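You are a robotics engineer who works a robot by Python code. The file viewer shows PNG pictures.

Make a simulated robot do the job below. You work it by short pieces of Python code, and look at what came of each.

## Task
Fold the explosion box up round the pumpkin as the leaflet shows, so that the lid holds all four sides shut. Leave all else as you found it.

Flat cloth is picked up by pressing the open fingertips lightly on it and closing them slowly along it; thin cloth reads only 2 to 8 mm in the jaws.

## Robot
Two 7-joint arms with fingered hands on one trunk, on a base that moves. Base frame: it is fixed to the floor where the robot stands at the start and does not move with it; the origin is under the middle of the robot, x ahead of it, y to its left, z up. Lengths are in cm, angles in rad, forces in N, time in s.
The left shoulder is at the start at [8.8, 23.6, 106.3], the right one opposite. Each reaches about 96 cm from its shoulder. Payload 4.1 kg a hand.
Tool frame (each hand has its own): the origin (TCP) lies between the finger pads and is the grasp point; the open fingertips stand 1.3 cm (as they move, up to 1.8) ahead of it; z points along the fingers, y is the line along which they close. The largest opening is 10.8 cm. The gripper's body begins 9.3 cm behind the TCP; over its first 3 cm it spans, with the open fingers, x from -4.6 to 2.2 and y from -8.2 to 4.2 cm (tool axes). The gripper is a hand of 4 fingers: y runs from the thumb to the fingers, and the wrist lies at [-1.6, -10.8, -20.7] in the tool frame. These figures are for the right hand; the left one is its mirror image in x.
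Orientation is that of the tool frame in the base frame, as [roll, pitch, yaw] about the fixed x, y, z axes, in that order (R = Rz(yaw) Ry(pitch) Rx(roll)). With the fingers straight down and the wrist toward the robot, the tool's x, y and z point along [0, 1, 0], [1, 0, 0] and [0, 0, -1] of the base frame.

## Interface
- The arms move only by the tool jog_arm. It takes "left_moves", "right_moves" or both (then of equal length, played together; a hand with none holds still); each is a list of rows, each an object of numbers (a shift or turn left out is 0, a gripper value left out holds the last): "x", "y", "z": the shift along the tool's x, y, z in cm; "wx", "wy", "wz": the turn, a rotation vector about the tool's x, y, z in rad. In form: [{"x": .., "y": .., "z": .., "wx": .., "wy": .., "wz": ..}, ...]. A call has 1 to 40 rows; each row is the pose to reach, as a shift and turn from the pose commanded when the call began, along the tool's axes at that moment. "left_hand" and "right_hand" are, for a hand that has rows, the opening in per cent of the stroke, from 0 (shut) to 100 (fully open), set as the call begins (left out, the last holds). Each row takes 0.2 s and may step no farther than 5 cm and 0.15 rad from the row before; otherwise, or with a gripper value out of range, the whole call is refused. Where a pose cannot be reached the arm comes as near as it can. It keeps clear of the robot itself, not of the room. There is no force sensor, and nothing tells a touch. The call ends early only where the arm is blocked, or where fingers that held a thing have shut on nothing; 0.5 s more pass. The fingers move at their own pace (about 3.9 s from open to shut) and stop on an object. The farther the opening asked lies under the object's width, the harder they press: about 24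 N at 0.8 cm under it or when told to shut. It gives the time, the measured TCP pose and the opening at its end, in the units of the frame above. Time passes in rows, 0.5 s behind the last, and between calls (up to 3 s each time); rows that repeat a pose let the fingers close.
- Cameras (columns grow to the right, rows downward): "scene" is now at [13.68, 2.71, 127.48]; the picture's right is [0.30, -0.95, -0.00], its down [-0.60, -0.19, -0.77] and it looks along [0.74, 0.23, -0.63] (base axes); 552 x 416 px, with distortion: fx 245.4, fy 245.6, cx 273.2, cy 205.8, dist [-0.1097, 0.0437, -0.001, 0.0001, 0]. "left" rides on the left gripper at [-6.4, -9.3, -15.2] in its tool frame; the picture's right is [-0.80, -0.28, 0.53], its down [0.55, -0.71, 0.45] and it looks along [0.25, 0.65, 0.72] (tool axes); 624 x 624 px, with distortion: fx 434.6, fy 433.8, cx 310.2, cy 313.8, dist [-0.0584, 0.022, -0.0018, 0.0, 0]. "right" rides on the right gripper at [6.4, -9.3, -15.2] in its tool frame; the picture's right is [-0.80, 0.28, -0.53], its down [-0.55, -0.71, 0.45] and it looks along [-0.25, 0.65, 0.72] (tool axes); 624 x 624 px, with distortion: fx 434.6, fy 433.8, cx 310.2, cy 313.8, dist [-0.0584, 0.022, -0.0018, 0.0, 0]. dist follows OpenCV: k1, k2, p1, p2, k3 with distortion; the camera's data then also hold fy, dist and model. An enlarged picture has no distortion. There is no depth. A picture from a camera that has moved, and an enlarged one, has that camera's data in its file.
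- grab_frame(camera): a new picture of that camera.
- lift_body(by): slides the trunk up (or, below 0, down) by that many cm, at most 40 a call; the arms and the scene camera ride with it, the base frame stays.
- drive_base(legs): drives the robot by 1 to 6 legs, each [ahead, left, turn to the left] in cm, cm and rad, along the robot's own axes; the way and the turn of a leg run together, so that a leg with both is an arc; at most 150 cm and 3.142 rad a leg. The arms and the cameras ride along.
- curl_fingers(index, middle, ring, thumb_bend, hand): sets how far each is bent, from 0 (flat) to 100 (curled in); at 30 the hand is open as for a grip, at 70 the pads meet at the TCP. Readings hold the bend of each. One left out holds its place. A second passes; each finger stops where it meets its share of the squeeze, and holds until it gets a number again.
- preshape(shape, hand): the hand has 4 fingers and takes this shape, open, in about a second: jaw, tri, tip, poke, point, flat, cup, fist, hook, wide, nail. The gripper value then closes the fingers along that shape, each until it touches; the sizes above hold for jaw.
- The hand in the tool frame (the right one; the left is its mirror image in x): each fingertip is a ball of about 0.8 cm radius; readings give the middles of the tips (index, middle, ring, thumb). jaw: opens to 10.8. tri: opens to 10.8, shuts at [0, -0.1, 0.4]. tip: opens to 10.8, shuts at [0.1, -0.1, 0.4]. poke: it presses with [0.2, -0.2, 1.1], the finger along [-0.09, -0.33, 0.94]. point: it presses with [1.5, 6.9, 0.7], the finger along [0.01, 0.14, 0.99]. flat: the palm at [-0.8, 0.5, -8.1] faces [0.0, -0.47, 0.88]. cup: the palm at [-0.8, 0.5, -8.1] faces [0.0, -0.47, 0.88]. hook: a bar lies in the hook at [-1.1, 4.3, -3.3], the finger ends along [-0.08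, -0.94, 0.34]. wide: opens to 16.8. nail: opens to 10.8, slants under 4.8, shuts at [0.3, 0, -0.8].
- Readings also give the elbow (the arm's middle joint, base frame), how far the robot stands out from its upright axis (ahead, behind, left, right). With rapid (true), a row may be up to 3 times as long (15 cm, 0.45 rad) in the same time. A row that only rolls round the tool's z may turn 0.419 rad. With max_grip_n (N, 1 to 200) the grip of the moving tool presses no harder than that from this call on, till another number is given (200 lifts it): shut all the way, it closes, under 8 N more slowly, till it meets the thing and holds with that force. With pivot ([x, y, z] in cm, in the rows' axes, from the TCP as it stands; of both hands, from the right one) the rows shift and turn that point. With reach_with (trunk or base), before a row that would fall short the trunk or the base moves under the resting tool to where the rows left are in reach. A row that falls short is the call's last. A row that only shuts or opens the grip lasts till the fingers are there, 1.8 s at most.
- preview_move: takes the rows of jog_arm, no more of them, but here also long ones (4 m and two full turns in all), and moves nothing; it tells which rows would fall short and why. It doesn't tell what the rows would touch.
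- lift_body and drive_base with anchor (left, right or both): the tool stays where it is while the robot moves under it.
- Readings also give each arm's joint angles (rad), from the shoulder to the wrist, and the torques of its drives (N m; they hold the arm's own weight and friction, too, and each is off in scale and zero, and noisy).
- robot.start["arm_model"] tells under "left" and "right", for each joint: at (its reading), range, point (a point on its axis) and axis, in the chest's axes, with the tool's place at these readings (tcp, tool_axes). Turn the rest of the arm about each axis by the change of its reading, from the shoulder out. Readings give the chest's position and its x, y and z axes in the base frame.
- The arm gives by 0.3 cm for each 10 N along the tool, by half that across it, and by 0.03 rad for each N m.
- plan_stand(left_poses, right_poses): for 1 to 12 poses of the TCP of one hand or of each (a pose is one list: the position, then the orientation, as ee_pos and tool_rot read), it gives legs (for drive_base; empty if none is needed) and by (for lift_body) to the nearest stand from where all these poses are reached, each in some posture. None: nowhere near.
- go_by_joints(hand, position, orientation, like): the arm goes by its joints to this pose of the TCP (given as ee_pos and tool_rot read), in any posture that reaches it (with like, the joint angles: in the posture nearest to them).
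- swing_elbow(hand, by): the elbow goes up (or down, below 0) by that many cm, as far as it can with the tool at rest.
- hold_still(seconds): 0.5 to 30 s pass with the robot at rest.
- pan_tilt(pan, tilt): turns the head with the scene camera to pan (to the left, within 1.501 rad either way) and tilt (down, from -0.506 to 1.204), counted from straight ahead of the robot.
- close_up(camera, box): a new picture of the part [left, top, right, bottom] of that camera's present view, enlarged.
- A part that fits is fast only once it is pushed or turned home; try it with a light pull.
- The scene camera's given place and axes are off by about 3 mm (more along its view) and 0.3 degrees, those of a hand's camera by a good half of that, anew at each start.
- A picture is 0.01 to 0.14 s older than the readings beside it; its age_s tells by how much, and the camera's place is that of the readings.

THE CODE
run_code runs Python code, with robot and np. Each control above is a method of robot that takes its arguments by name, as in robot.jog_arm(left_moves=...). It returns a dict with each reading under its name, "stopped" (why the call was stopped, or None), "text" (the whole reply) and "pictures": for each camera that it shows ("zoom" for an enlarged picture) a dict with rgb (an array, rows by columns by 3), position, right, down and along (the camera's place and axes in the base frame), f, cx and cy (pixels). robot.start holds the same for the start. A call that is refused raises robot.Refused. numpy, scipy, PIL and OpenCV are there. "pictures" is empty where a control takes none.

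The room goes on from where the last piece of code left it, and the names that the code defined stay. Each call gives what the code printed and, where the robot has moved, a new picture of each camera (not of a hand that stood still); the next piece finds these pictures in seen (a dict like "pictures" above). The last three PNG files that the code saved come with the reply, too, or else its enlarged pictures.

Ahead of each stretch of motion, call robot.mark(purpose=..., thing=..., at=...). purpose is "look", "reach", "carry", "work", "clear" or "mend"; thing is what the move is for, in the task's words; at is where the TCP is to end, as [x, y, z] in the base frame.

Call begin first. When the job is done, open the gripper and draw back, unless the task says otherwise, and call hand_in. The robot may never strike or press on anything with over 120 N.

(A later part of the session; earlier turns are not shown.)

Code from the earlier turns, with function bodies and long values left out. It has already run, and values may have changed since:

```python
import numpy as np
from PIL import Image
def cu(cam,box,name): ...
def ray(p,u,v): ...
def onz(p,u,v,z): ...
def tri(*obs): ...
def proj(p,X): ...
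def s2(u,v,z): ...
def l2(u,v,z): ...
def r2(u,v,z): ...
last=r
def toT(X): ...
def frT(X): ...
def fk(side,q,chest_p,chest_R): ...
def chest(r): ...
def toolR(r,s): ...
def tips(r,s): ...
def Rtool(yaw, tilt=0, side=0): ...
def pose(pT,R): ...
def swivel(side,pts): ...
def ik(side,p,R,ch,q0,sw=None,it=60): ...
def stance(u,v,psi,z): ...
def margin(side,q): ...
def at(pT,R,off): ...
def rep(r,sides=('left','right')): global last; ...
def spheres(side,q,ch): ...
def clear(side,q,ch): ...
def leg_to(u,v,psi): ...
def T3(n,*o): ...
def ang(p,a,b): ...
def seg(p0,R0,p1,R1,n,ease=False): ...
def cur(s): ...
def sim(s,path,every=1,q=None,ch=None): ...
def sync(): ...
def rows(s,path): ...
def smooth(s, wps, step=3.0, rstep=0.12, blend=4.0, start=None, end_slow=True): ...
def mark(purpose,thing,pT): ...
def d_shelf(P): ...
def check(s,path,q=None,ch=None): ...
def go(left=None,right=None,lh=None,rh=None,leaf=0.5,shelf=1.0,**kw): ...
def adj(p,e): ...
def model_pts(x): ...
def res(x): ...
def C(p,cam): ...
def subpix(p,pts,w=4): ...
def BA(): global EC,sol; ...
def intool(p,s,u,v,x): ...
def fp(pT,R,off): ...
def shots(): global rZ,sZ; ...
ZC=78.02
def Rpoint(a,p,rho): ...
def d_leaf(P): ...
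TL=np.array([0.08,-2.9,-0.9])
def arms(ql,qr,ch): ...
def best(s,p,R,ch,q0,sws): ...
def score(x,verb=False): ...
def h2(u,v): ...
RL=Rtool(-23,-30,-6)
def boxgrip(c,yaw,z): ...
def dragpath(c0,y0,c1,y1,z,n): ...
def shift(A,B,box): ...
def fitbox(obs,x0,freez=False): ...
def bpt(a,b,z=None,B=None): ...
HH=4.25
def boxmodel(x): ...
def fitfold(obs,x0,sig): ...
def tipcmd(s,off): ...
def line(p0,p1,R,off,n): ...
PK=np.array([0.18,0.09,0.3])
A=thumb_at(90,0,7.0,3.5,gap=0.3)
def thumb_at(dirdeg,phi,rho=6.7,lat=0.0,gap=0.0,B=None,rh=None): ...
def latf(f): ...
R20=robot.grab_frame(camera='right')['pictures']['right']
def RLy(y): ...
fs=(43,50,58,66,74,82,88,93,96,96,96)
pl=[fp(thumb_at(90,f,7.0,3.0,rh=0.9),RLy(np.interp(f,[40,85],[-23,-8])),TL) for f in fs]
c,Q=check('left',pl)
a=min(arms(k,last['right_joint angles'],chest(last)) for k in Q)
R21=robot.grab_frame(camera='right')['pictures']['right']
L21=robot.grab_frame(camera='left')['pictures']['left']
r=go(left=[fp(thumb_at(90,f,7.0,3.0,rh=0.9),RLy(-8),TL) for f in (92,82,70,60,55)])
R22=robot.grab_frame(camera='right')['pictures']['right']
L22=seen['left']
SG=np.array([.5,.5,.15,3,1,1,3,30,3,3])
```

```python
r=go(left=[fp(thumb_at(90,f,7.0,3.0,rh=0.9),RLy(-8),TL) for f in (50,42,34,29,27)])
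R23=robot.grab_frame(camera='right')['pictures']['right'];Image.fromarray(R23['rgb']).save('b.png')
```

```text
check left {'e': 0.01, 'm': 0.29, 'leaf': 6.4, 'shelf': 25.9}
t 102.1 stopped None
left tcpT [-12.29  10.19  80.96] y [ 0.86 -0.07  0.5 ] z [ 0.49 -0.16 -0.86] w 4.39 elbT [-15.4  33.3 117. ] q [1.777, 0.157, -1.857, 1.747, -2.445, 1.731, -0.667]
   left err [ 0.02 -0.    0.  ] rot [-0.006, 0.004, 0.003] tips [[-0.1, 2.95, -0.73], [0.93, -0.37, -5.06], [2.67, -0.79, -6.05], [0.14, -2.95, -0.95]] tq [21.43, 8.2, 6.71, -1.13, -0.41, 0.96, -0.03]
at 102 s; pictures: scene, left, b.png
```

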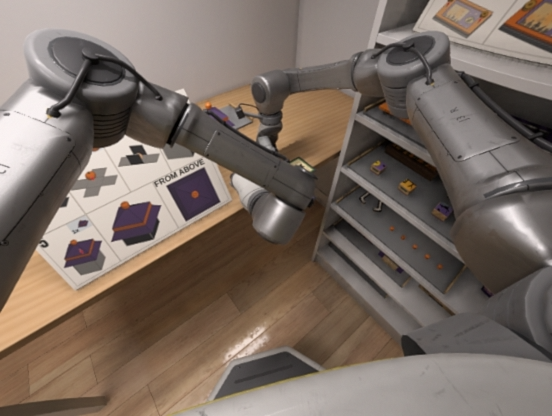

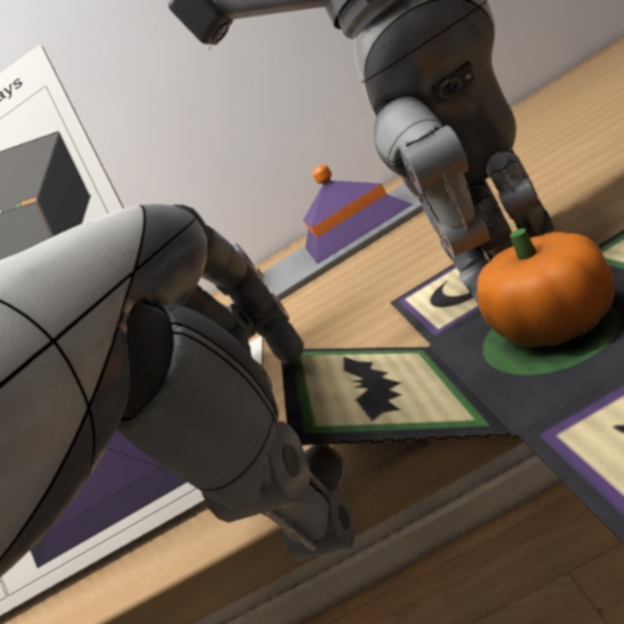

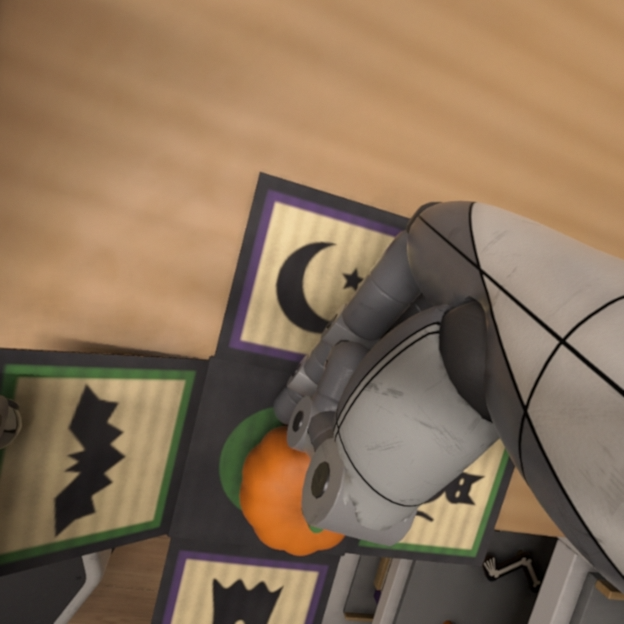

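```python
L23=seen['left']
x23=fitfold([(C(L23,'left'),{'batb':(516,434),'bata':(427,348),'moB':(391,302)}),(C(R23,'right'),{'moB':(260,172),'bata':(209,359),'catA':(483,561)})],[-12.1,-.28,ZC,.6,0,0,0,33,0,0],SG)
for f in (28,31,34,37):
    x=x23.copy();x[7]=f;M=boxmodel(x);print(f,proj(C(L23,'left'),frT([M['batB'],M['batA']])).ravel(),proj(C(R23,'right'),frT([M['batB'],M['batA']])).ravel())
T3('stem',(C(L23,'left'),518,232),(C(R23,'right'),318,524));T3('pc',(C(L23,'left'),545.5,289),(C(R23,'right'),303,492))
T3('MCP cap',(C(L23,'left'),410,178),(C(R23,'right'),321,478));T3('IP cap',(C(L23,'left'),446,235),(C(R23,'right'),299,421))
l23=cu('left',[360,100,624,364],'a.png');cu('left',[270,400,374,504],'b.png')
```

```text
fold [-12.16  -0.25  77.9    1.13  -0.65  -0.46  -0.59  33.     0.    -0.06] res 3.12
28 [291.09 465.42 278.5  363.99] [-47.9  572.15 -11.08 343.78]
31 [290.42 455.12 277.99 356.53] [-47.79 580.74 -10.11 347.67]
34 [290.4  444.53 277.91 348.95] [-46.83 589.51  -8.24 351.79]
37 [291.05 433.7  278.26 341.28] [-44.95 598.4   -5.41 356.12]
stem [-12.13  -0.82  82.7 ] [0.02, 0.02]
pc [-12.43  -0.85  79.95] [0.0, 0.0]
MCP cap [-8.56  1.03 86.31] [0.1, 0.1]
IP cap [-8.39  0.86 82.9 ] [0.12, 0.12]
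at 102 s; pictures: a.png, b.png
```

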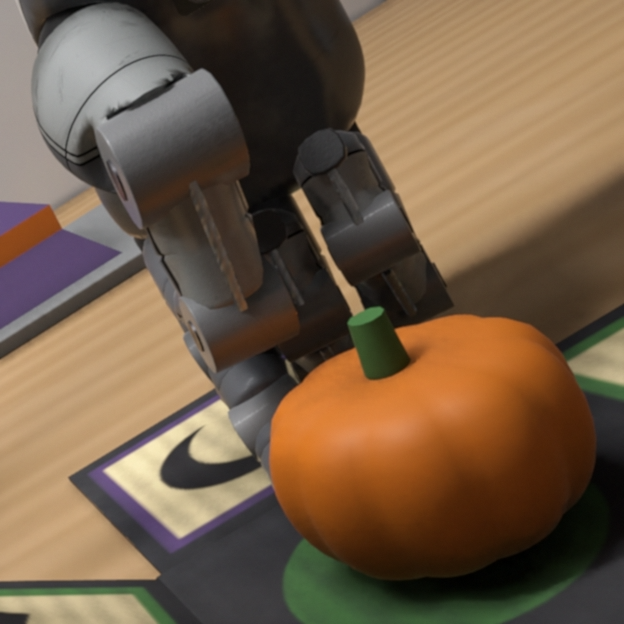

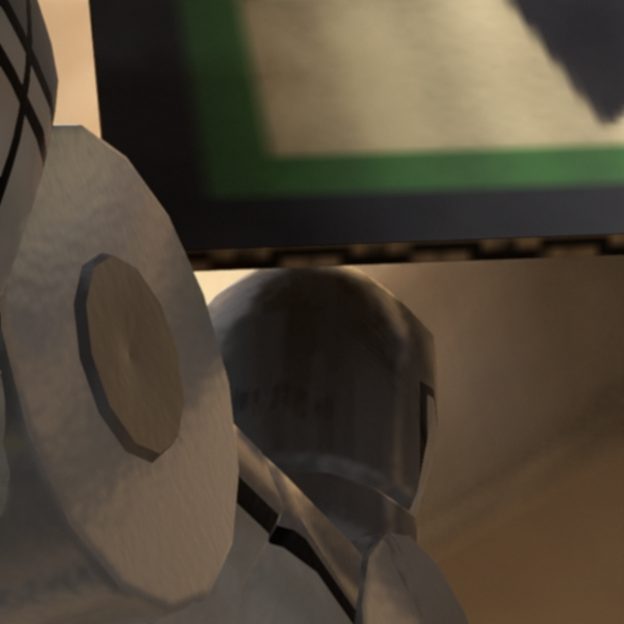

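```python
r=robot.curl_fingers(index=93,hand='left');rep(r,('left',));print(r['left_fingertips'],r['left_bend'],r['left_shape'])
assert np.linalg.norm(np.array(r['left_fingertips'][3])-TL)<0.4
pl=[fp(thumb_at(90,f,7.0,2.9,rh=0.9),RLy(-8),TL) for f in (32,42,55,68,80,91,99,104,107)]
c,Q=check('left',pl);a=min(arms(k,last['right_joint angles'],chest(last)) for k in Q);print(a);assert a>2
r=go(left=pl);print(toT(tips(last,'left'))[[0,3]],r['right_joint torques'],r['right_fingertips'][0])
def both(name):
    a=robot.grab_frame(camera='left')['pictures']['left'];b=robot.grab_frame(camera='right')['pictures']['right']
    Image.fromarray(np.hstack([a['rgb'],b['rgb']])).save(name);return a,b
L24,R24=both('a.png')
r=robot.hold_still(seconds=3);print(r['t'])
r=go(left=[fp(thumb_at(90,f,7.0,2.9,rh=0.9),RLy(-8),TL) for f in (102,90,76,65,60)])
R25=robot.grab_frame(camera='right')['pictures']['right'];Image.fromarray(R25['rgb']).save('b.png')
```

```text
t 103.4 stopped None
left tcpT [-12.27  10.23  80.94] y [ 0.86 -0.07  0.5 ] z [ 0.49 -0.16 -0.86] w 1.6 elbT [-15.4  33.3 117. ] q [1.777, 0.157, -1.857, 1.747, -2.443, 1.733, -0.667]
[[-0.6, -0.35, -2.35], [0.93, -0.37, -5.06], [2.67, -0.79, -6.05], [0.14, -2.95, -0.95]] [81.0, 93.0, 95.0, 27.0] fingers
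5.5
check left {'e': 0.02, 'm': 0.3, 'leaf': 6.6, 'shelf': 19.5}
t 106.0 stopped None
left tcpT [-12.1    2.3   85.39] y [ 0.86 -0.07  0.5 ] z [ 0.48 -0.16 -0.86] w 2.77 elbT [-18.1  30.7 118.6] q [1.848, 0.084, -1.761, 1.511, -2.368, 1.648, -0.843]
   left err [ 0.04 -0.09 -0.22] rot [-0.002, 0.002, -0.002] tips [[-0.41, -1.51, -4.94], [0.93, -0.37, -5.06], [2.67, -0.79, -6.05], [0.14, -2.95, -0.95]] tq [21.45, 10.28, 7.02, -2.21, -0.65, 0.66, 0.05]
[[-15.85   2.78  88.93]
 [-15.09   2.79  84.72]] [26.45, 7.98, 2.85, -5.98, -0.75, -1.57, 0.1] [0.19, 0.07, 0.29]
109.0
check left {'e': 0.02, 'm': 0.32, 'leaf': 8.4, 'shelf': 20.1}
t 110.6 stopped None
left tcpT [-12.21   7.79  84.31] y [ 0.86 -0.07  0.5 ] z [ 0.48 -0.16 -0.86] w 2.77 elbT [-16.   33.2 118.9] q [1.826, 0.164, -1.801, 1.705, -2.398, 1.71, -0.735]
   left err [-0.03 -0.06  0.09] rot [-0.002, 0.002, -0.002] tips [[-0.41, -1.51, -4.94], [0.93, -0.37, -5.06], [2.67, -0.79, -6.05], [0.14, -2.95, -0.95]] tq [21.71, 8.79, 7.4, -1.91, -0.39, 0.85, -0.06]
at 111 s; pictures: scene, left, a.png, b.png
```

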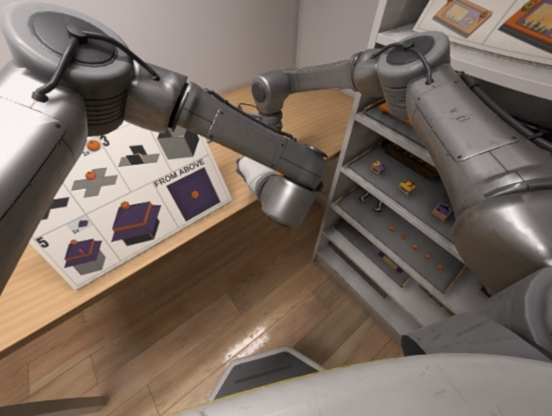

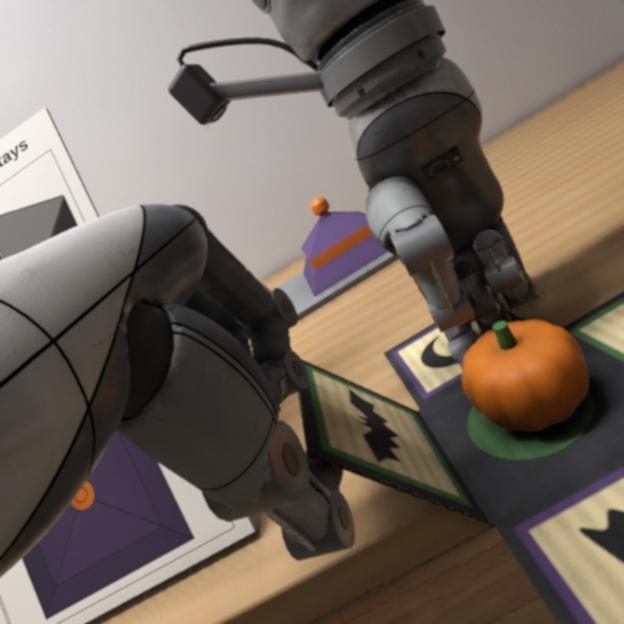

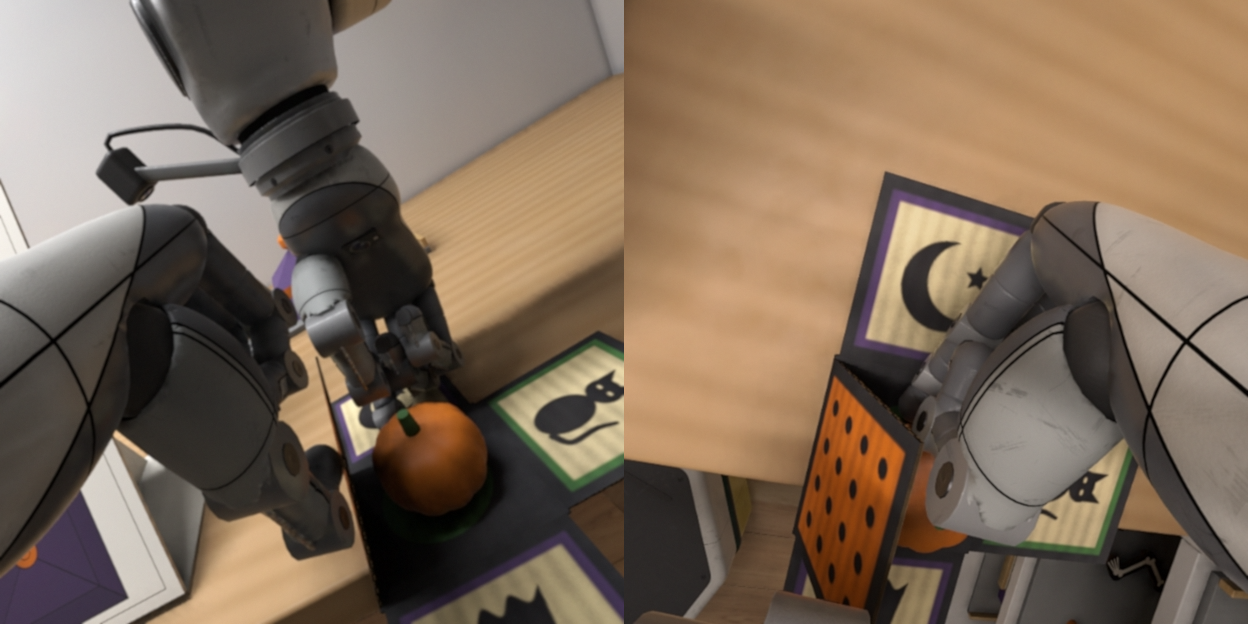

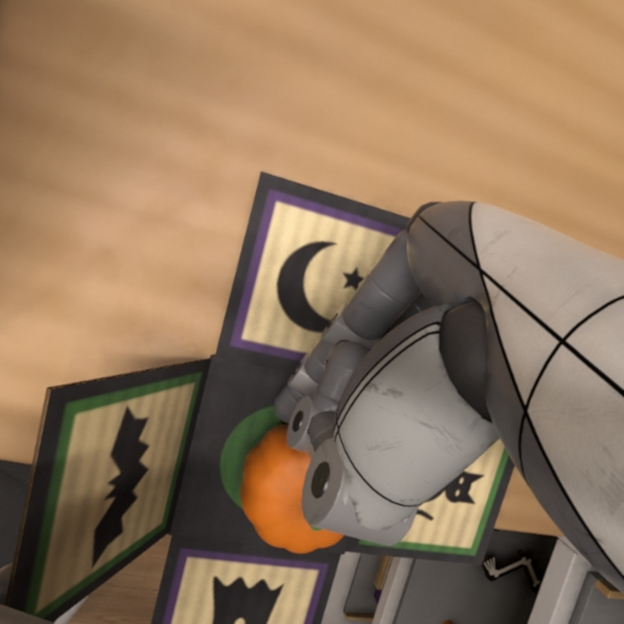

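```python
r=go(left=[fp(thumb_at(90,f,7.0,2.9,rh=0.9),RLy(-8),TL) for f in (56,48,41,38)])
print(r['right_joint torques'],r['right_fingertips'][0],toT(r['right_ee_pos']))
x24=fitfold([(C(L24,'left'),{'batA':(316,356),'moB':(331,403),'catB':(596,331)}),(C(R24,'right'),{'moB':(261,171),'batA':(298,443),'bata':(211,359),'catA':(484,560)})],[-12.1,-.28,ZC,.6,0,0,0,108,0,0],SG)
R26=robot.grab_frame(camera='right')['pictures']['right'];Image.fromarray(R26['rgb']).save('b.png')
```

```text
check left {'e': 0.01, 'm': 0.3, 'leaf': 7.0, 'shelf': 25.4}
t 111.9 stopped None
left tcpT [-12.19   9.72  82.09] y [ 0.86 -0.07  0.5 ] z [ 0.48 -0.16 -0.86] w 2.77 elbT [-15.4  33.4 118. ] q [1.796, 0.168, -1.838, 1.745, -2.426, 1.724, -0.682]
   left err [ 0.01  0.09 -0.1 ] rot [-0.002, 0.001, -0.001] tips [[-0.41, -1.51, -4.94], [0.93, -0.37, -5.06], [2.67, -0.79, -6.05], [0.14, -2.95, -0.95]] tq [20.85, 9.23, 7.21, -1.54, -0.26, 0.96, -0.06]
[25.89, 8.47, 4.01, -4.82, -0.77, -1.48, -0.01] [0.15, -0.03, 0.31] [-8.87 -0.02 79.3 ]
fold [-12.21  -0.22  77.95   0.83  -0.33  -0.24  -0.08 108.35   0.     0.04] res 4.39
at 112 s; pictures: scene, left, b.png
```

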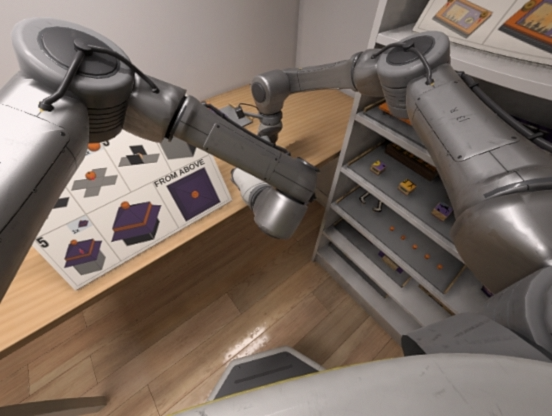

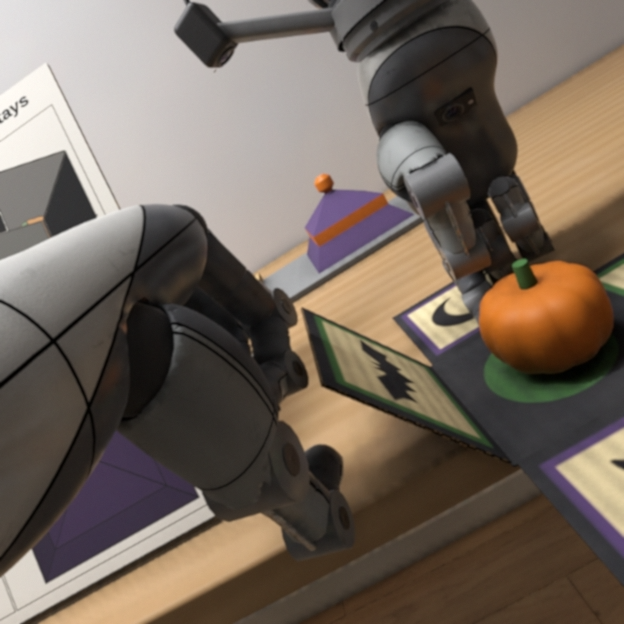

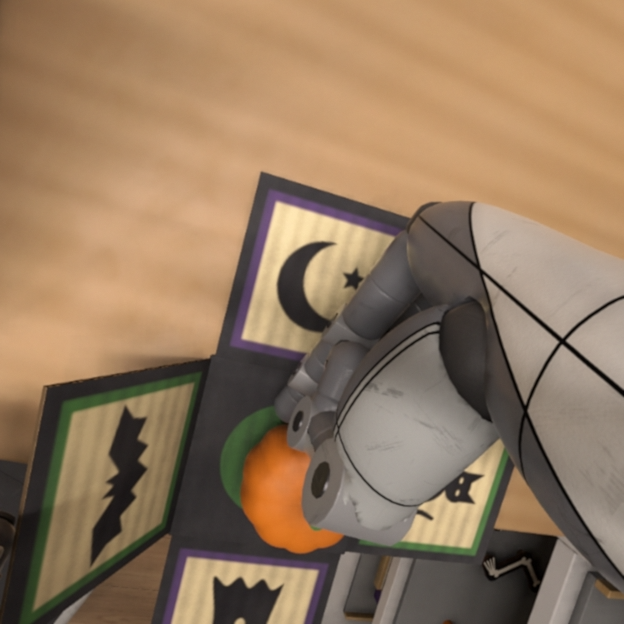

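```python
L26=seen['left']
x26=fitfold([(C(L26,'left'),{'batB':(321,386),'batA':(303,308),'batb':(516,464),'moB':(393,317)}),(C(R26,'right'),{'moB':(261,171),'batA':(45,386),'bata':(211,359),'catA':(484,560)})],[-12.1,-.28,ZC,.6,0,0,0,58,0,0],SG)
HP=tipcmd('right',PK);print(HP)
for yaw in (-20,-30):
    for side in (13,-15):
        pr=[fp(HP,Rtool(-20+(yaw+20)*a,42,side*a),PK) for a in np.linspace(0.2,1,5)]
        c,Q=check('right',pr);print(yaw,side,c,Q[-1])
for yaw in (-8,-15,-23):
    pl=[fp(thumb_at(270,f,7.0,-3.0,rh=1.2),RLy(yaw),TL) for f in (119,90,60,30,0)]
    c,Q=check('left',pl);qr=check('right',[fp(HP,Rtool(-20,42,-15),PK)])[1][-1];print(yaw,c,Q[-1],[arms(k,qr,chest(last)) for k in Q])
```

```text
fold [-12.19  -0.26  78.     1.07   0.22   0.03   0.79  57.82   0.    -0.1 ] res 4.61
[-9.03  0.17 78.42]
-20 13 {'e': np.float64(0.0), 'm': np.float64(0.13), 'leaf': np.float64(8.4), 'shelf': np.float64(3.0)} [ 1.43  0.73 -1.74  0.96 -1.01  1.19 -2.88]
-20 -15 {'e': np.float64(0.0), 'm': np.float64(0.31), 'leaf': np.float64(2.7), 'shelf': np.float64(6.6)} [ 1.61  0.53 -1.96  0.9  -1.23  1.34 -2.59]
-30 13 {'e': np.float64(0.0), 'm': np.float64(0.28), 'leaf': np.float64(8.5), 'shelf': np.float64(1.8)} [ 1.43  0.78 -1.75  1.03 -1.01  1.12 -2.69]
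-30 -15 {'e': np.float64(0.0), 'm': np.float64(0.34), 'leaf': np.float64(4.0), 'shelf': np.float64(6.5)} [ 1.6   0.53 -1.97  0.88 -1.18  1.37 -2.47]
-8 {'e': np.float64(0.14), 'm': np.float64(0.03), 'leaf': np.float64(15.1), 'shelf': np.float64(5.2)} [ 1.64 -0.37 -1.73  0.58 -2.49  1.34 -1.17] [3.5, 2.8, 2.6, 4.4, 7.1]
-15 {'e': np.float64(0.0), 'm': np.float64(0.11), 'leaf': np.float64(14.9), 'shelf': np.float64(6.9)} [ 1.66 -0.29 -1.76  0.74 -2.52  1.28 -1.14] [3.3, 3.3, 3.0, 4.6, 7.0]
-23 {'e': np.float64(0.0), 'm': np.float64(0.18), 'leaf': np.float64(14.7), 'shelf': np.float64(8.9)} [ 1.67 -0.22 -1.78  0.88 -2.56  1.19 -1.13] [3.2, 3.5, 3.6, 4.8, 7.2]
at 112 s; pictures: none, as the robot has not moved
```

```python
HP=HP+[0,0,0.15]
pr=[fp(HP,Rtool(-20,42,12*a),PK) for a in (0.1,0.35,0.65,0.9,1)]
pl=[fp(thumb_at(90,f,7.0,2.9,rh=0.9),RLy(-8),TL) for f in (43,54,68,82,94,104,111,115.5,117.5)]
c,Q=check('left',pl);qr=check('right',pr)[1][-1];a=min(arms(k,qr,chest(last)) for k in Q);print(a);assert a>2
mark('work','left side of the box',toT(pl[-1][0]))
r=go(left=pl,right=pr,shelf=2.5);print(toT(tips(last,'left'))[3],clear('right',last['right_joint angles'],chest(last)))
L27,R27=both('a.png')
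r=go(left=[fp(thumb_at(90,f,7.0,2.9,rh=0.9),RLy(-8),TL) for f in (113,101,87,74,68)])
R28=robot.grab_frame(camera='right')['pictures']['right'];Image.fromarray(R28['rgb']).save('b.png')
```

```text
5.3
check left {'e': 0.02, 'm': 0.3, 'leaf': 7.3, 'shelf': 18.3}
check right {'e': 0.02, 'm': 0.14, 'leaf': 7.9, 'shelf': 3.2}
t 114.2 stopped None
left tcpT [-12.2    1.17  85.31] y [ 0.86 -0.07  0.5 ] z [ 0.48 -0.16 -0.86] w 2.77 elbT [-18.7  29.9 118.4] q [1.847, 0.059, -1.756, 1.471, -2.368, 1.639, -0.857]
right tcpT [-8.89 -0.21 79.25] y [ 0.75 -0.12 -0.65] z [-0.57  0.38 -0.73] w 0.02 elbT [-37.4 -13.1 111.3] q [1.449, 0.745, -1.735, 0.995, -1.026, 1.183, -2.84]
   left err [-0.09  0.03  0.02] rot [-0.0, 0.001, -0.001] tips [[-0.41, -1.51, -4.94], [0.93, -0.37, -5.06], [2.67, -0.79, -6.05], [0.14, -2.95, -0.95]] tq [21.8, 10.76, 6.99, -2.3, -0.63, 0.83, 0.02]
   right err [ 0.1  -0.11  0.44] rot [-0.001, 0.004, -0.001] tips [[0.21, 0.22, 0.43], [-1.03, -0.41, -5.1], [-2.7, -0.78, -5.9], [0.59, -0.31, -4.53]] tq [26.1, 7.42, 3.88, -2.77, -0.22, -0.76, -0.22]
[-15.2    1.66  84.65] (11.7, 2.7)
check left {'e': 0.01, 'm': 0.33, 'leaf': 9.0, 'shelf': 18.8}
t 115.6 stopped None
left tcpT [-12.3    7.14  84.87] y [ 0.86 -0.07  0.5 ] z [ 0.48 -0.16 -0.86] w 2.77 elbT [-16.4  32.6 119.1] q [1.84, 0.161, -1.789, 1.688, -2.388, 1.703, -0.752]
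   left err [-0.12  0.11  0.1 ] rot [-0.002, 0.0, -0.001] tips [[-0.41, -1.51, -4.94], [0.93, -0.37, -5.06], [2.67, -0.79, -6.05], [0.14, -2.95, -0.95]] tq [20.98, 9.24, 7.22, -1.98, -0.41, 0.8, -0.09]
at 116 s; pictures: scene, right, left, a.png, b.png
```

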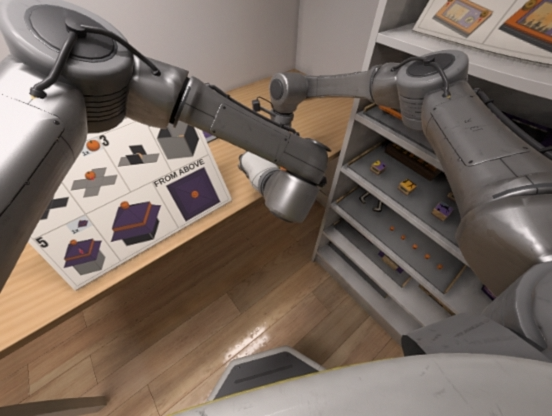

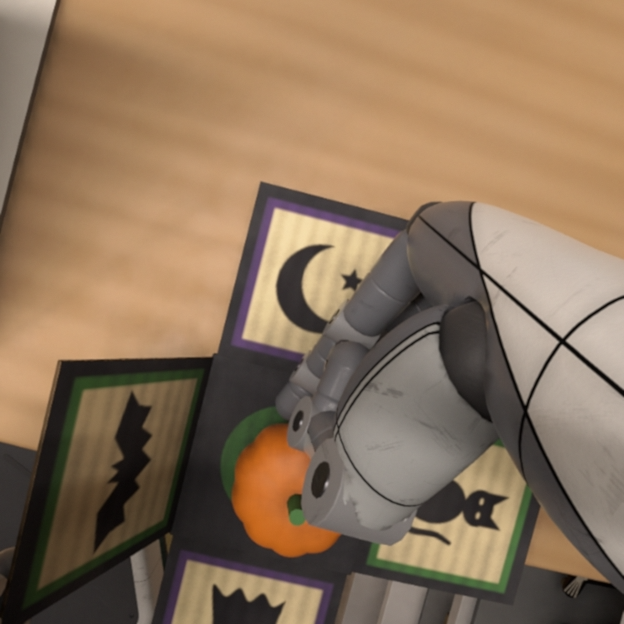

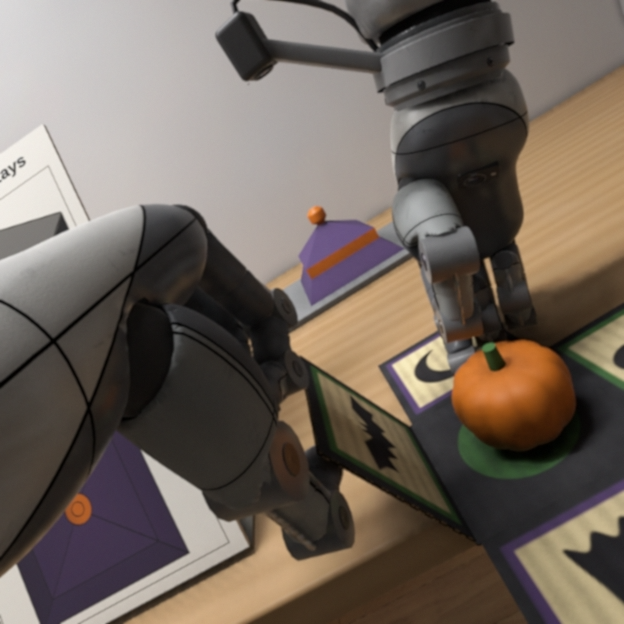

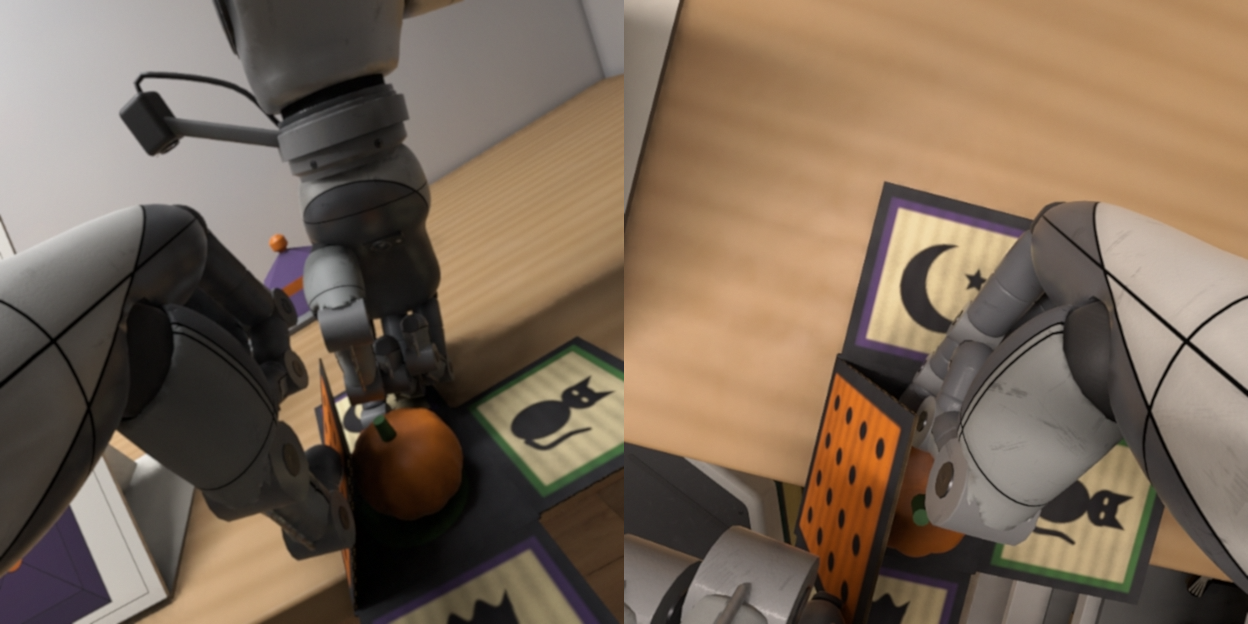

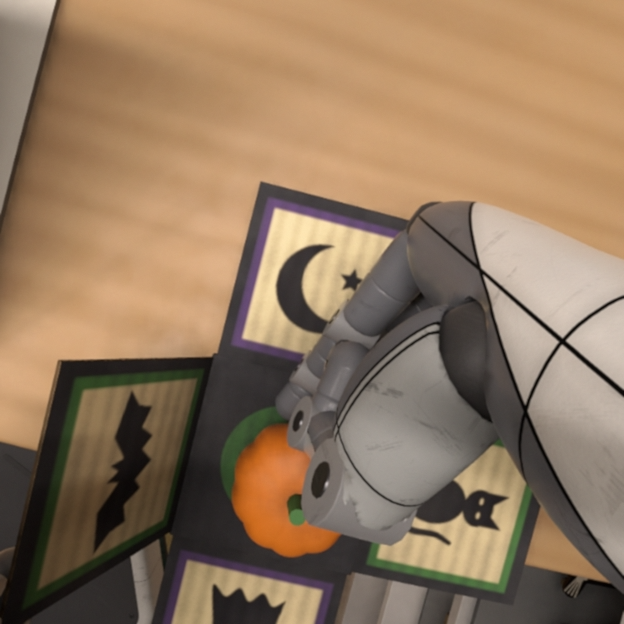

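```python
L28=seen['left']
x27=fitfold([(C(L27,'left'),{'batA':(320,359),'batB':(350,578),'catB':(575,337),'batb':(357,609)}),(C(R27,'right'),{'moB':(261,181),'batA':(289,417),'bata':(213,357),'catA':(514,603)})],[-12.1,-.28,ZC,.6,0,0,0,118,0,0],SG)
x28=fitfold([(C(L28,'left'),{'batB':(317,450),'moB':(379,365),'batb':(477,541)}),(C(R28,'right'),{'moB':(261,181),'batA':(60,360),'bata':(213,357),'catA':(514,603)})],[-12.1,-.28,ZC,.6,0,0,0,67,0,0],SG)
pl=[fp(thumb_at(90,f,7.0,2.9,rh=0.9),RLy(-8),TL) for f in (73,85,98,109,116,119.5)]
r=go(left=pl);print(toT(tips(last,'left'))[3])
L29,R29=both('a.png')
r=robot.hold_still(seconds=8);print(r['t'],r['left_joint torques'])
r=go(left=[fp(thumb_at(90,f,7.0,2.9,rh=0.9),RLy(-8),TL) for f in (114,101,85,70,62)])
R30=robot.grab_frame(camera='right')['pictures']['right'];Image.fromarray(R30['rgb']).save('b.png')
```

```text
fold [-11.61   0.02  76.5   -4.32 -12.68  -5.19  24.35 118.9    0.     4.5 ] res 41.36
fold [-12.07  -0.21  78.     0.91  -0.46  -0.43  -1.26  68.07   0.     1.21] res 3.74
check left {'e': 0.01, 'm': 0.32, 'leaf': 9.3, 'shelf': 18.0}
t 117.3 stopped None
left tcpT [-12.25   0.97  85.17] y [ 0.87 -0.07  0.5 ] z [ 0.48 -0.16 -0.86] w 2.77 elbT [-18.8  29.8 118. ] q [1.841, 0.054, -1.754, 1.457, -2.372, 1.637, -0.864]
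   left err [-0.13  0.06 -0.03] rot [-0.0, 0.002, -0.003] tips [[-0.41, -1.51, -4.94], [0.93, -0.37, -5.06], [2.67, -0.79, -6.05], [0.14, -2.95, -0.95]] tq [22.34, 10.25, 7.31, -2.5, -0.67, 0.73, -0.04]
[-15.24   1.45  84.51]
125.3 [21.37, 10.26, 7.15, -2.52, -0.54, 0.72, -0.03]
check left {'e': 0.01, 'm': 0.32, 'leaf': 8.6, 'shelf': 18.7}
t 127.4 stopped None
left tcpT [-12.3    7.74  84.3 ] y [ 0.86 -0.07  0.5 ] z [ 0.48 -0.16 -0.86] w 2.77 elbT [-16.   32.9 118.9] q [1.822, 0.164, -1.796, 1.705, -2.402, 1.716, -0.738]
   left err [-0.11  0.08 -0.07] rot [-0.002, 0.002, -0.002] tips [[-0.41, -1.51, -4.94], [0.93, -0.37, -5.06], [2.67, -0.79, -6.05], [0.14, -2.95, -0.95]] tq [21.33, 9.12, 7.08, -1.5, -0.44, 0.91, 0.0]
at 127 s; pictures: scene, left, a.png, b.png
```

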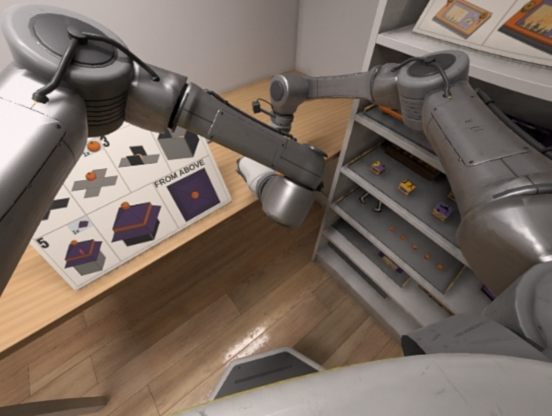

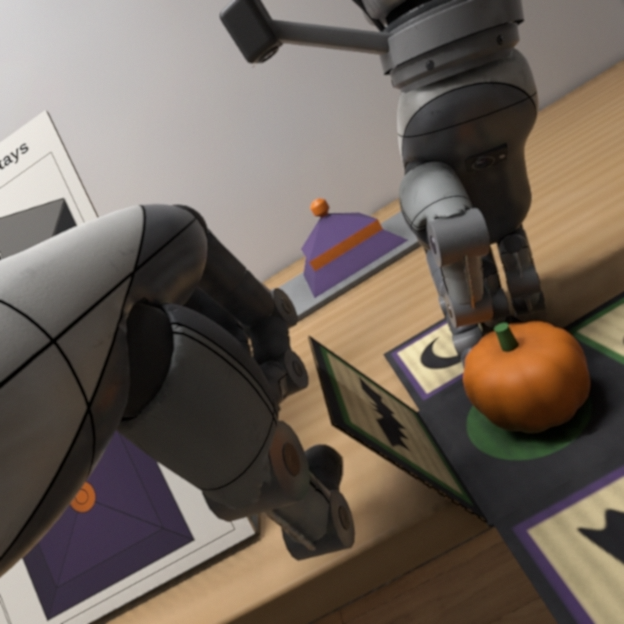

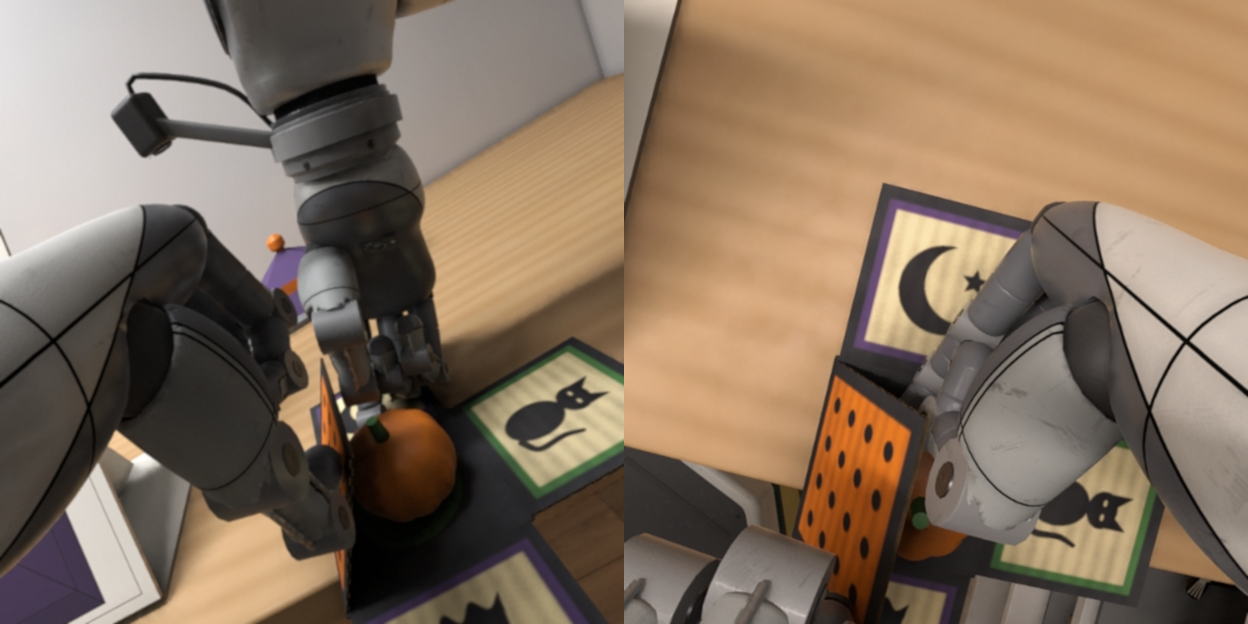

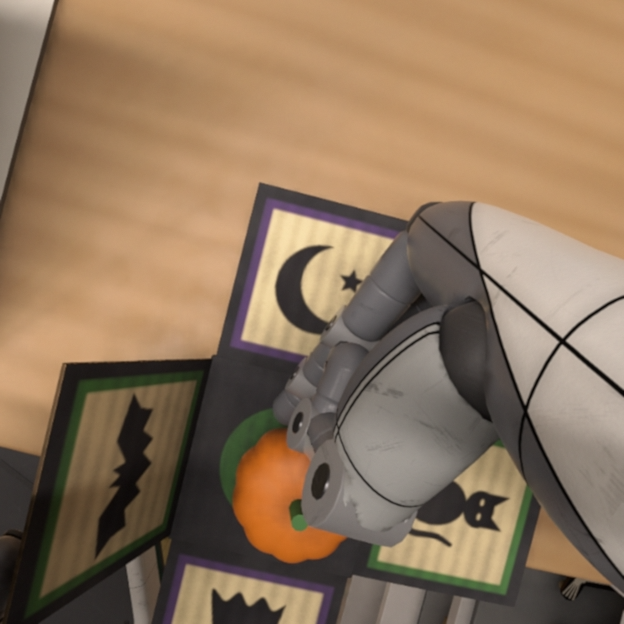

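```python
L30=seen['left']
SG=np.array([.5,.5,.1,3,.5,.5,1,30,1,1])
x29=fitfold([(C(R29,'right'),{'moB':(260,183),'batA':(301,421),'bata':(213,359),'catA':(516,605)})],[-12.1,-.28,ZC,.6,0,0,0,118,0,0],SG)
x30=fitfold([(C(L30,'left'),{'batB':(331,426),'batA':(309,336),'moB':(384,353),'batb':(490,524)}),(C(R30,'right'),{'moB':(260,183),'batA':(65,364),'bata':(212,359),'catA':(516,605)})],[-12.1,-.28,ZC,.6,0,0,0,70,0,0],SG)
BX=np.array([-12.12,-0.25,0.9])
RP=Rtool(-20,42,3)
pr=[fp(HP+[0,0,0.45],Rtool(-20,42,11.5),PK),fp(HP+[0.35,-0.1,1.15],Rtool(-20,42,10),PK),fp(bpt(3.7,-0.8,79.8),Rtool(-20,42,7),PK),fp(bpt(3.5,-2.1,79.7),Rtool(-20,42,4),PK),fp(bpt(3.15,-2.6,79.3),RP,PK),fp(bpt(3.05,-2.65,78.85),RP,PK),fp(bpt(3.05,-2.65,78.55),RP,PK)]
mark('work','base of the box',toT(pr[-1][0]))
r=go(right=pr,shelf=1.8);print(toT(tips(last,'right'))[0],clear('right',last['right_joint angles'],chest(last)))
L31=robot.grab_frame(camera='left')['pictures']['left'];Image.fromarray(L31['rgb']).save('b.png')
```

```text
fold [-12.13  -0.13  78.06   0.86  -0.43   0.02  -0.19 118.91   0.     0.09] res 0.67
fold [-12.13  -0.23  77.96   0.91  -0.31  -0.45   0.04  69.46   0.     0.64] res 3.82
check right {'e': 0.02, 'm': 0.16, 'leaf': 11.0, 'shelf': 3.0}
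t 129.3 stopped None
right tcpT [-9.09 -3.1  79.06] y [ 0.71 -0.22 -0.67] z [-0.61  0.27 -0.74] w 0.02 elbT [-35.9 -11.5 113.1] q [1.497, 0.712, -1.803, 0.942, -1.11, 1.239, -2.8]
   right err [-0.12 -0.02  0.24] rot [-0.001, 0.003, 0.002] tips [[0.39, -0.32, 0.22], [-1.0, -0.42, -5.06], [-2.7, -0.78, -5.9], [0.59, -0.31, -4.53]] tq [31.13, 9.98, 4.74, -4.5, 0.69, 0.05, -0.11]
[-9.32 -2.61 79.13] (11.6, 3.6)
at 129 s; pictures: scene, right, b.png
```

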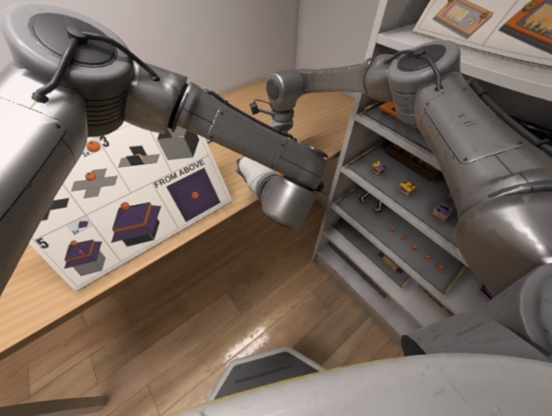

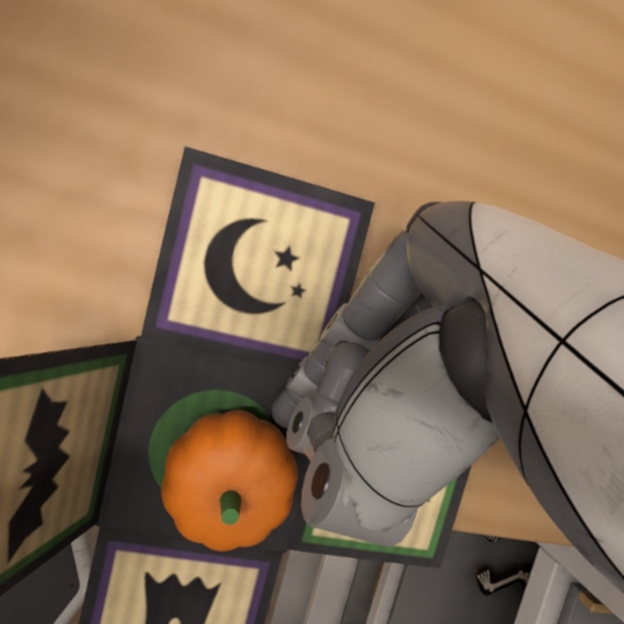

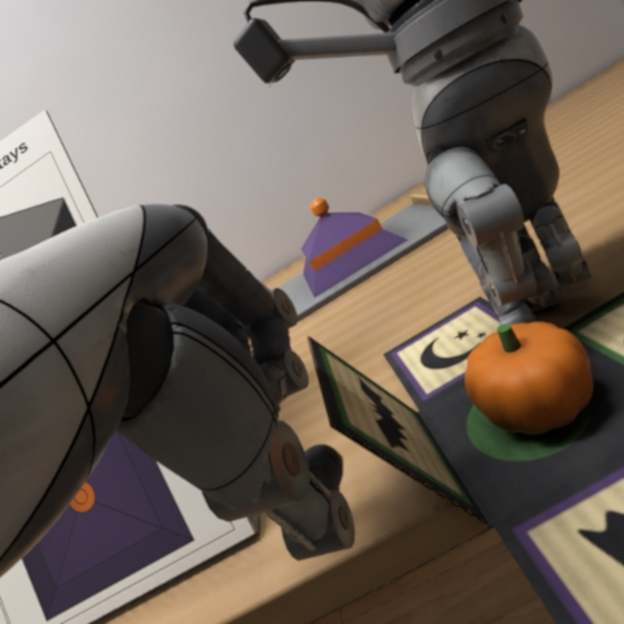

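```python
R31=seen['right']
print('pumpkin',toT(onz(C(R31,'right'),229.5,480,79.9)),toT(onz(C(R31,'right'),230,516,82.75)))
def rhof(f): return float(np.interp(f,[100,130],[7.0,6.4]))
pl=[fp(thumb_at(90,f,rhof(f),2.8,rh=0.9),RLy(-8),TL) for f in (66,77,91,104,115,123,128,131,133)]
c,Q=check('left',pl);a=min(arms(k,last['right_joint angles'],chest(last)) for k in Q);print(a);assert a>2
mark('work','left side of the box',toT(pl[-1][0]))
r=go(left=pl);print(toT(tips(last,'left'))[3])
r=robot.hold_still(seconds=3);print(r['t'],r['left_joint torques'],r['right_joint torques'])
L32,R32=both('a.png')
r=go(left=[fp(thumb_at(90,f,rhof(f),2.8,rh=0.9),RLy(-8),TL) for f in (130,123,111,96,81,72)])
R33=robot.grab_frame(camera='right')['pictures']['right'];Image.fromarray(R33['rgb']).save('b.png')
```

```text
pumpkin [-12.56  -0.83  79.9 ] [-12.41  -0.86  82.75]
5.9
check left {'e': 0.01, 'm': 0.31, 'leaf': 8.8, 'shelf': 17.0}
t 131.7 stopped None
left tcpT [-12.09  -0.18  83.84] y [ 0.86 -0.07  0.5 ] z [ 0.48 -0.16 -0.86] w 2.72 elbT [-19.   29.  116.6] q [1.812, 0.019, -1.759, 1.396, -2.396, 1.618, -0.88]
   left err [-0.09 -0.05 -0.13] rot [-0.0, 0.004, -0.002] tips [[-0.41, -1.51, -4.94], [0.93, -0.37, -5.06], [2.67, -0.79, -6.05], [0.06, -3.03, -0.98]] tq [20.98, 10.16, 7.21, -1.98, -0.67, 0.4, 0.1]
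[-15.17   0.24  83.17]
134.9 [21.06, 9.67, 7.01, -2.45, -0.59, 0.68, 0.0] [29.68, 9.01, 5.19, -5.54, 0.02, -0.71, -0.04]
check left {'e': 0.01, 'm': 0.32, 'leaf': 9.2, 'shelf': 17.3}
t 136.4 stopped None
left tcpT [-12.37   6.62  85.1 ] y [ 0.86 -0.07  0.5 ] z [ 0.48 -0.16 -0.86] w 2.82 elbT [-16.9  32.5 119.6] q [1.841, 0.147, -1.791, 1.667, -2.382, 1.695, -0.754]
   left err [-0.26  0.01  0.1 ] rot [-0.002, -0.001, -0.0] tips [[-0.41, -1.51, -4.94], [0.93, -0.37, -5.06], [2.67, -0.79, -6.05], [0.13, -2.98, -0.94]] tq [21.61, 9.2, 7.39, -1.83, -0.39, 0.91, -0.03]
at 136 s; pictures: scene, left, a.png, b.png
```

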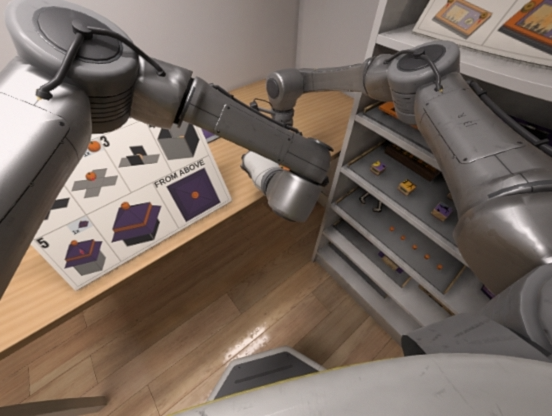

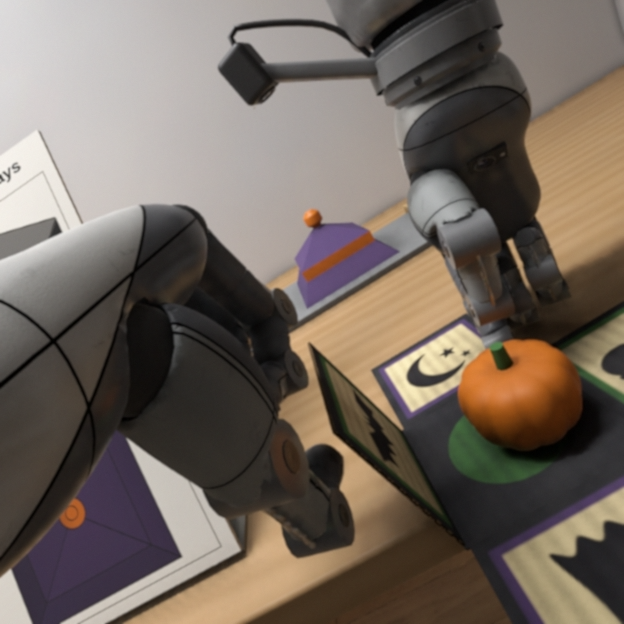

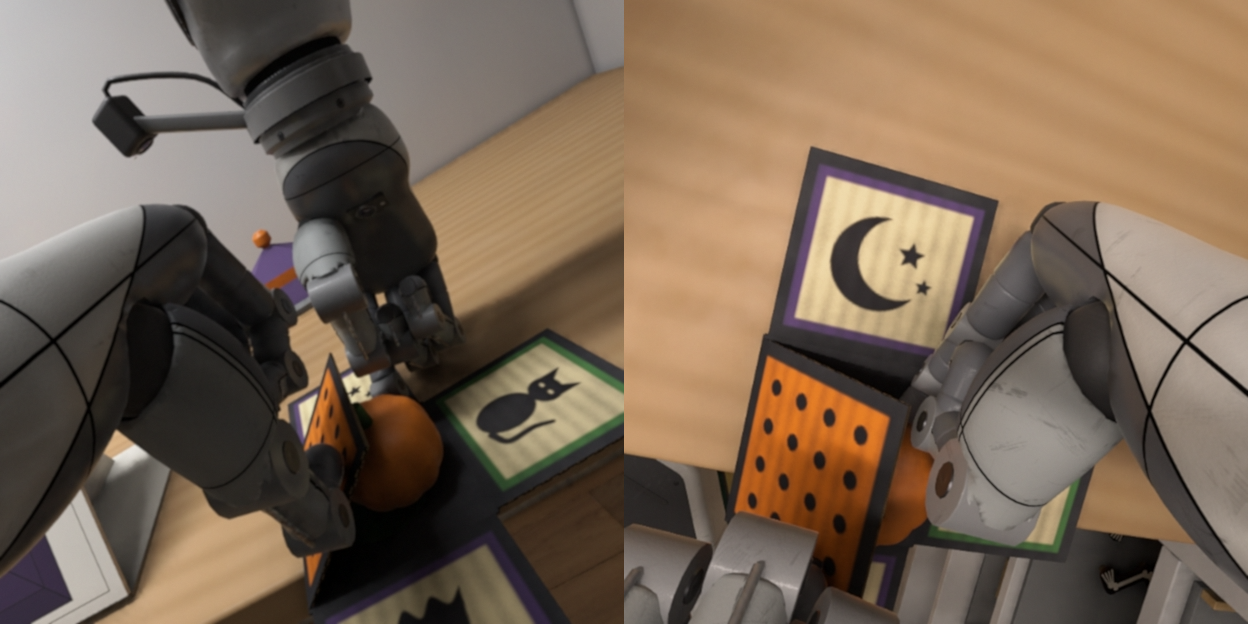

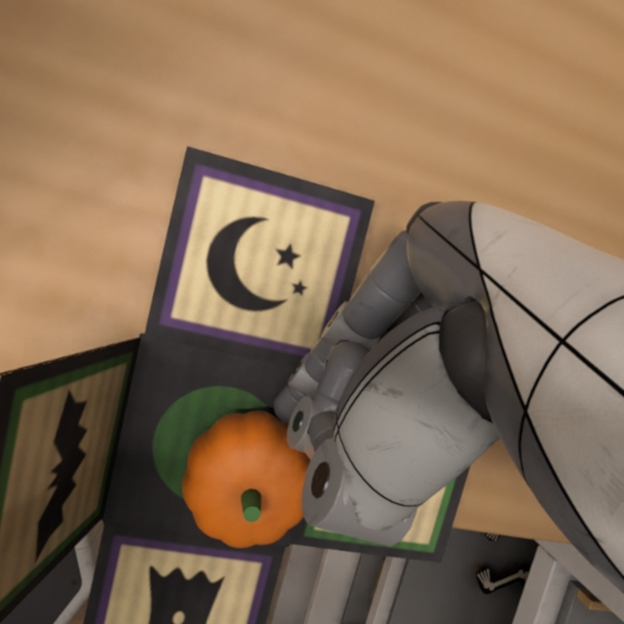

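```python
L33=seen['left']
x32=fitfold([(C(R32,'right'),{'moB':(187,146),'moA':(375,201),'batA':(286,405),'bata':(141,337),'catA':(443,561)}),(C(L32,'left'),{'batA':(332,353),'catB':(547,328),'batb':(309,609),'cata':(499,506)})],[-12.1,-.28,ZC,.6,0,0,0,130,0,0],SG)
x33=fitfold([(C(L33,'left'),{'batB':(332,433),'batA':(309,342),'moB':(371,370),'batb':(467,550)}),(C(R33,'right'),{'moB':(187,146),'moA':(375,201),'batA':(2,373),'bata':(141,337),'catA':(443,561)})],[-12.1,-.28,ZC,.6,0,0,0,80,0,0],SG)
T3('stem',(C(L33,'left'),495,346),(C(R33,'right'),252,512));T3('pc',(C(L33,'left'),520,395),(C(R33,'right'),249,479))
def Rr_(a): return RLy(a)
def rh_r(yaw): return 1.2
PATH=[fp(thumb_at(90,72,7,2.8,rh=.9)+[-2.5,0,0],RLy(-9),TL),fp(bpt(-7,0,84),RLy(-12),TL),fp(bpt(-7,-10,82.5),RLy(-15),TL),fp(bpt(-6.3,-11.25,77.5),RLy(-15),TL),fp(bpt(-5.0,-11.25,76.72),RLy(-15),TL)]
pl=smooth('left',PATH,step=2.2,blend=1.5);c,Q=check('left',pl);print(c)
RP2=Rtool(-20,42,-8);c2,Q2=check('right',[fp(bpt(3.05,2.65,78.55),RP2,PK)]);print(c2,min(arms(k,Q2[-1],chest(last)) for k in Q),min(arms(k,last['right_joint angles'],chest(last)) for k in Q))
pl2=[fp(thumb_at(270,f,rhof(f),-3.0,rh=1.2),RLy(-15),TL) for f in (0,30,60,90,110,133)]
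c,Q=check('left',pl2,q=Q[-1]);print(c,[arms(k,Q2[-1],chest(last)) for k in Q])
```

```text
fold [-12.1   -0.33  77.91   1.    -0.1   -0.12   2.41 136.25   0.     0.58] res 3.84
fold [-12.05  -0.3   77.98   0.98  -0.29  -0.88   0.54  78.5    0.     0.83] res 2.57
stem [-12.23  -1.67  82.77] [0.08, 0.08]
pc [-12.43  -1.68  79.94] [0.08, 0.08]
{'e': np.float64(0.02), 'm': np.float64(0.09), 'leaf': np.float64(9.9), 'shelf': np.float64(6.9)}
{'e': np.float64(0.0), 'm': np.float64(0.41), 'leaf': np.float64(2.7), 'shelf': np.float64(8.5)} 4.9 5.4
{'e': np.float64(0.0), 'm': np.float64(0.11), 'leaf': np.float64(13.6), 'shelf': np.float64(6.9)} [7.4, 4.8, 3.4, 3.2, 3.0, 3.7]
at 136 s; pictures: none, as the robot has not moved
```

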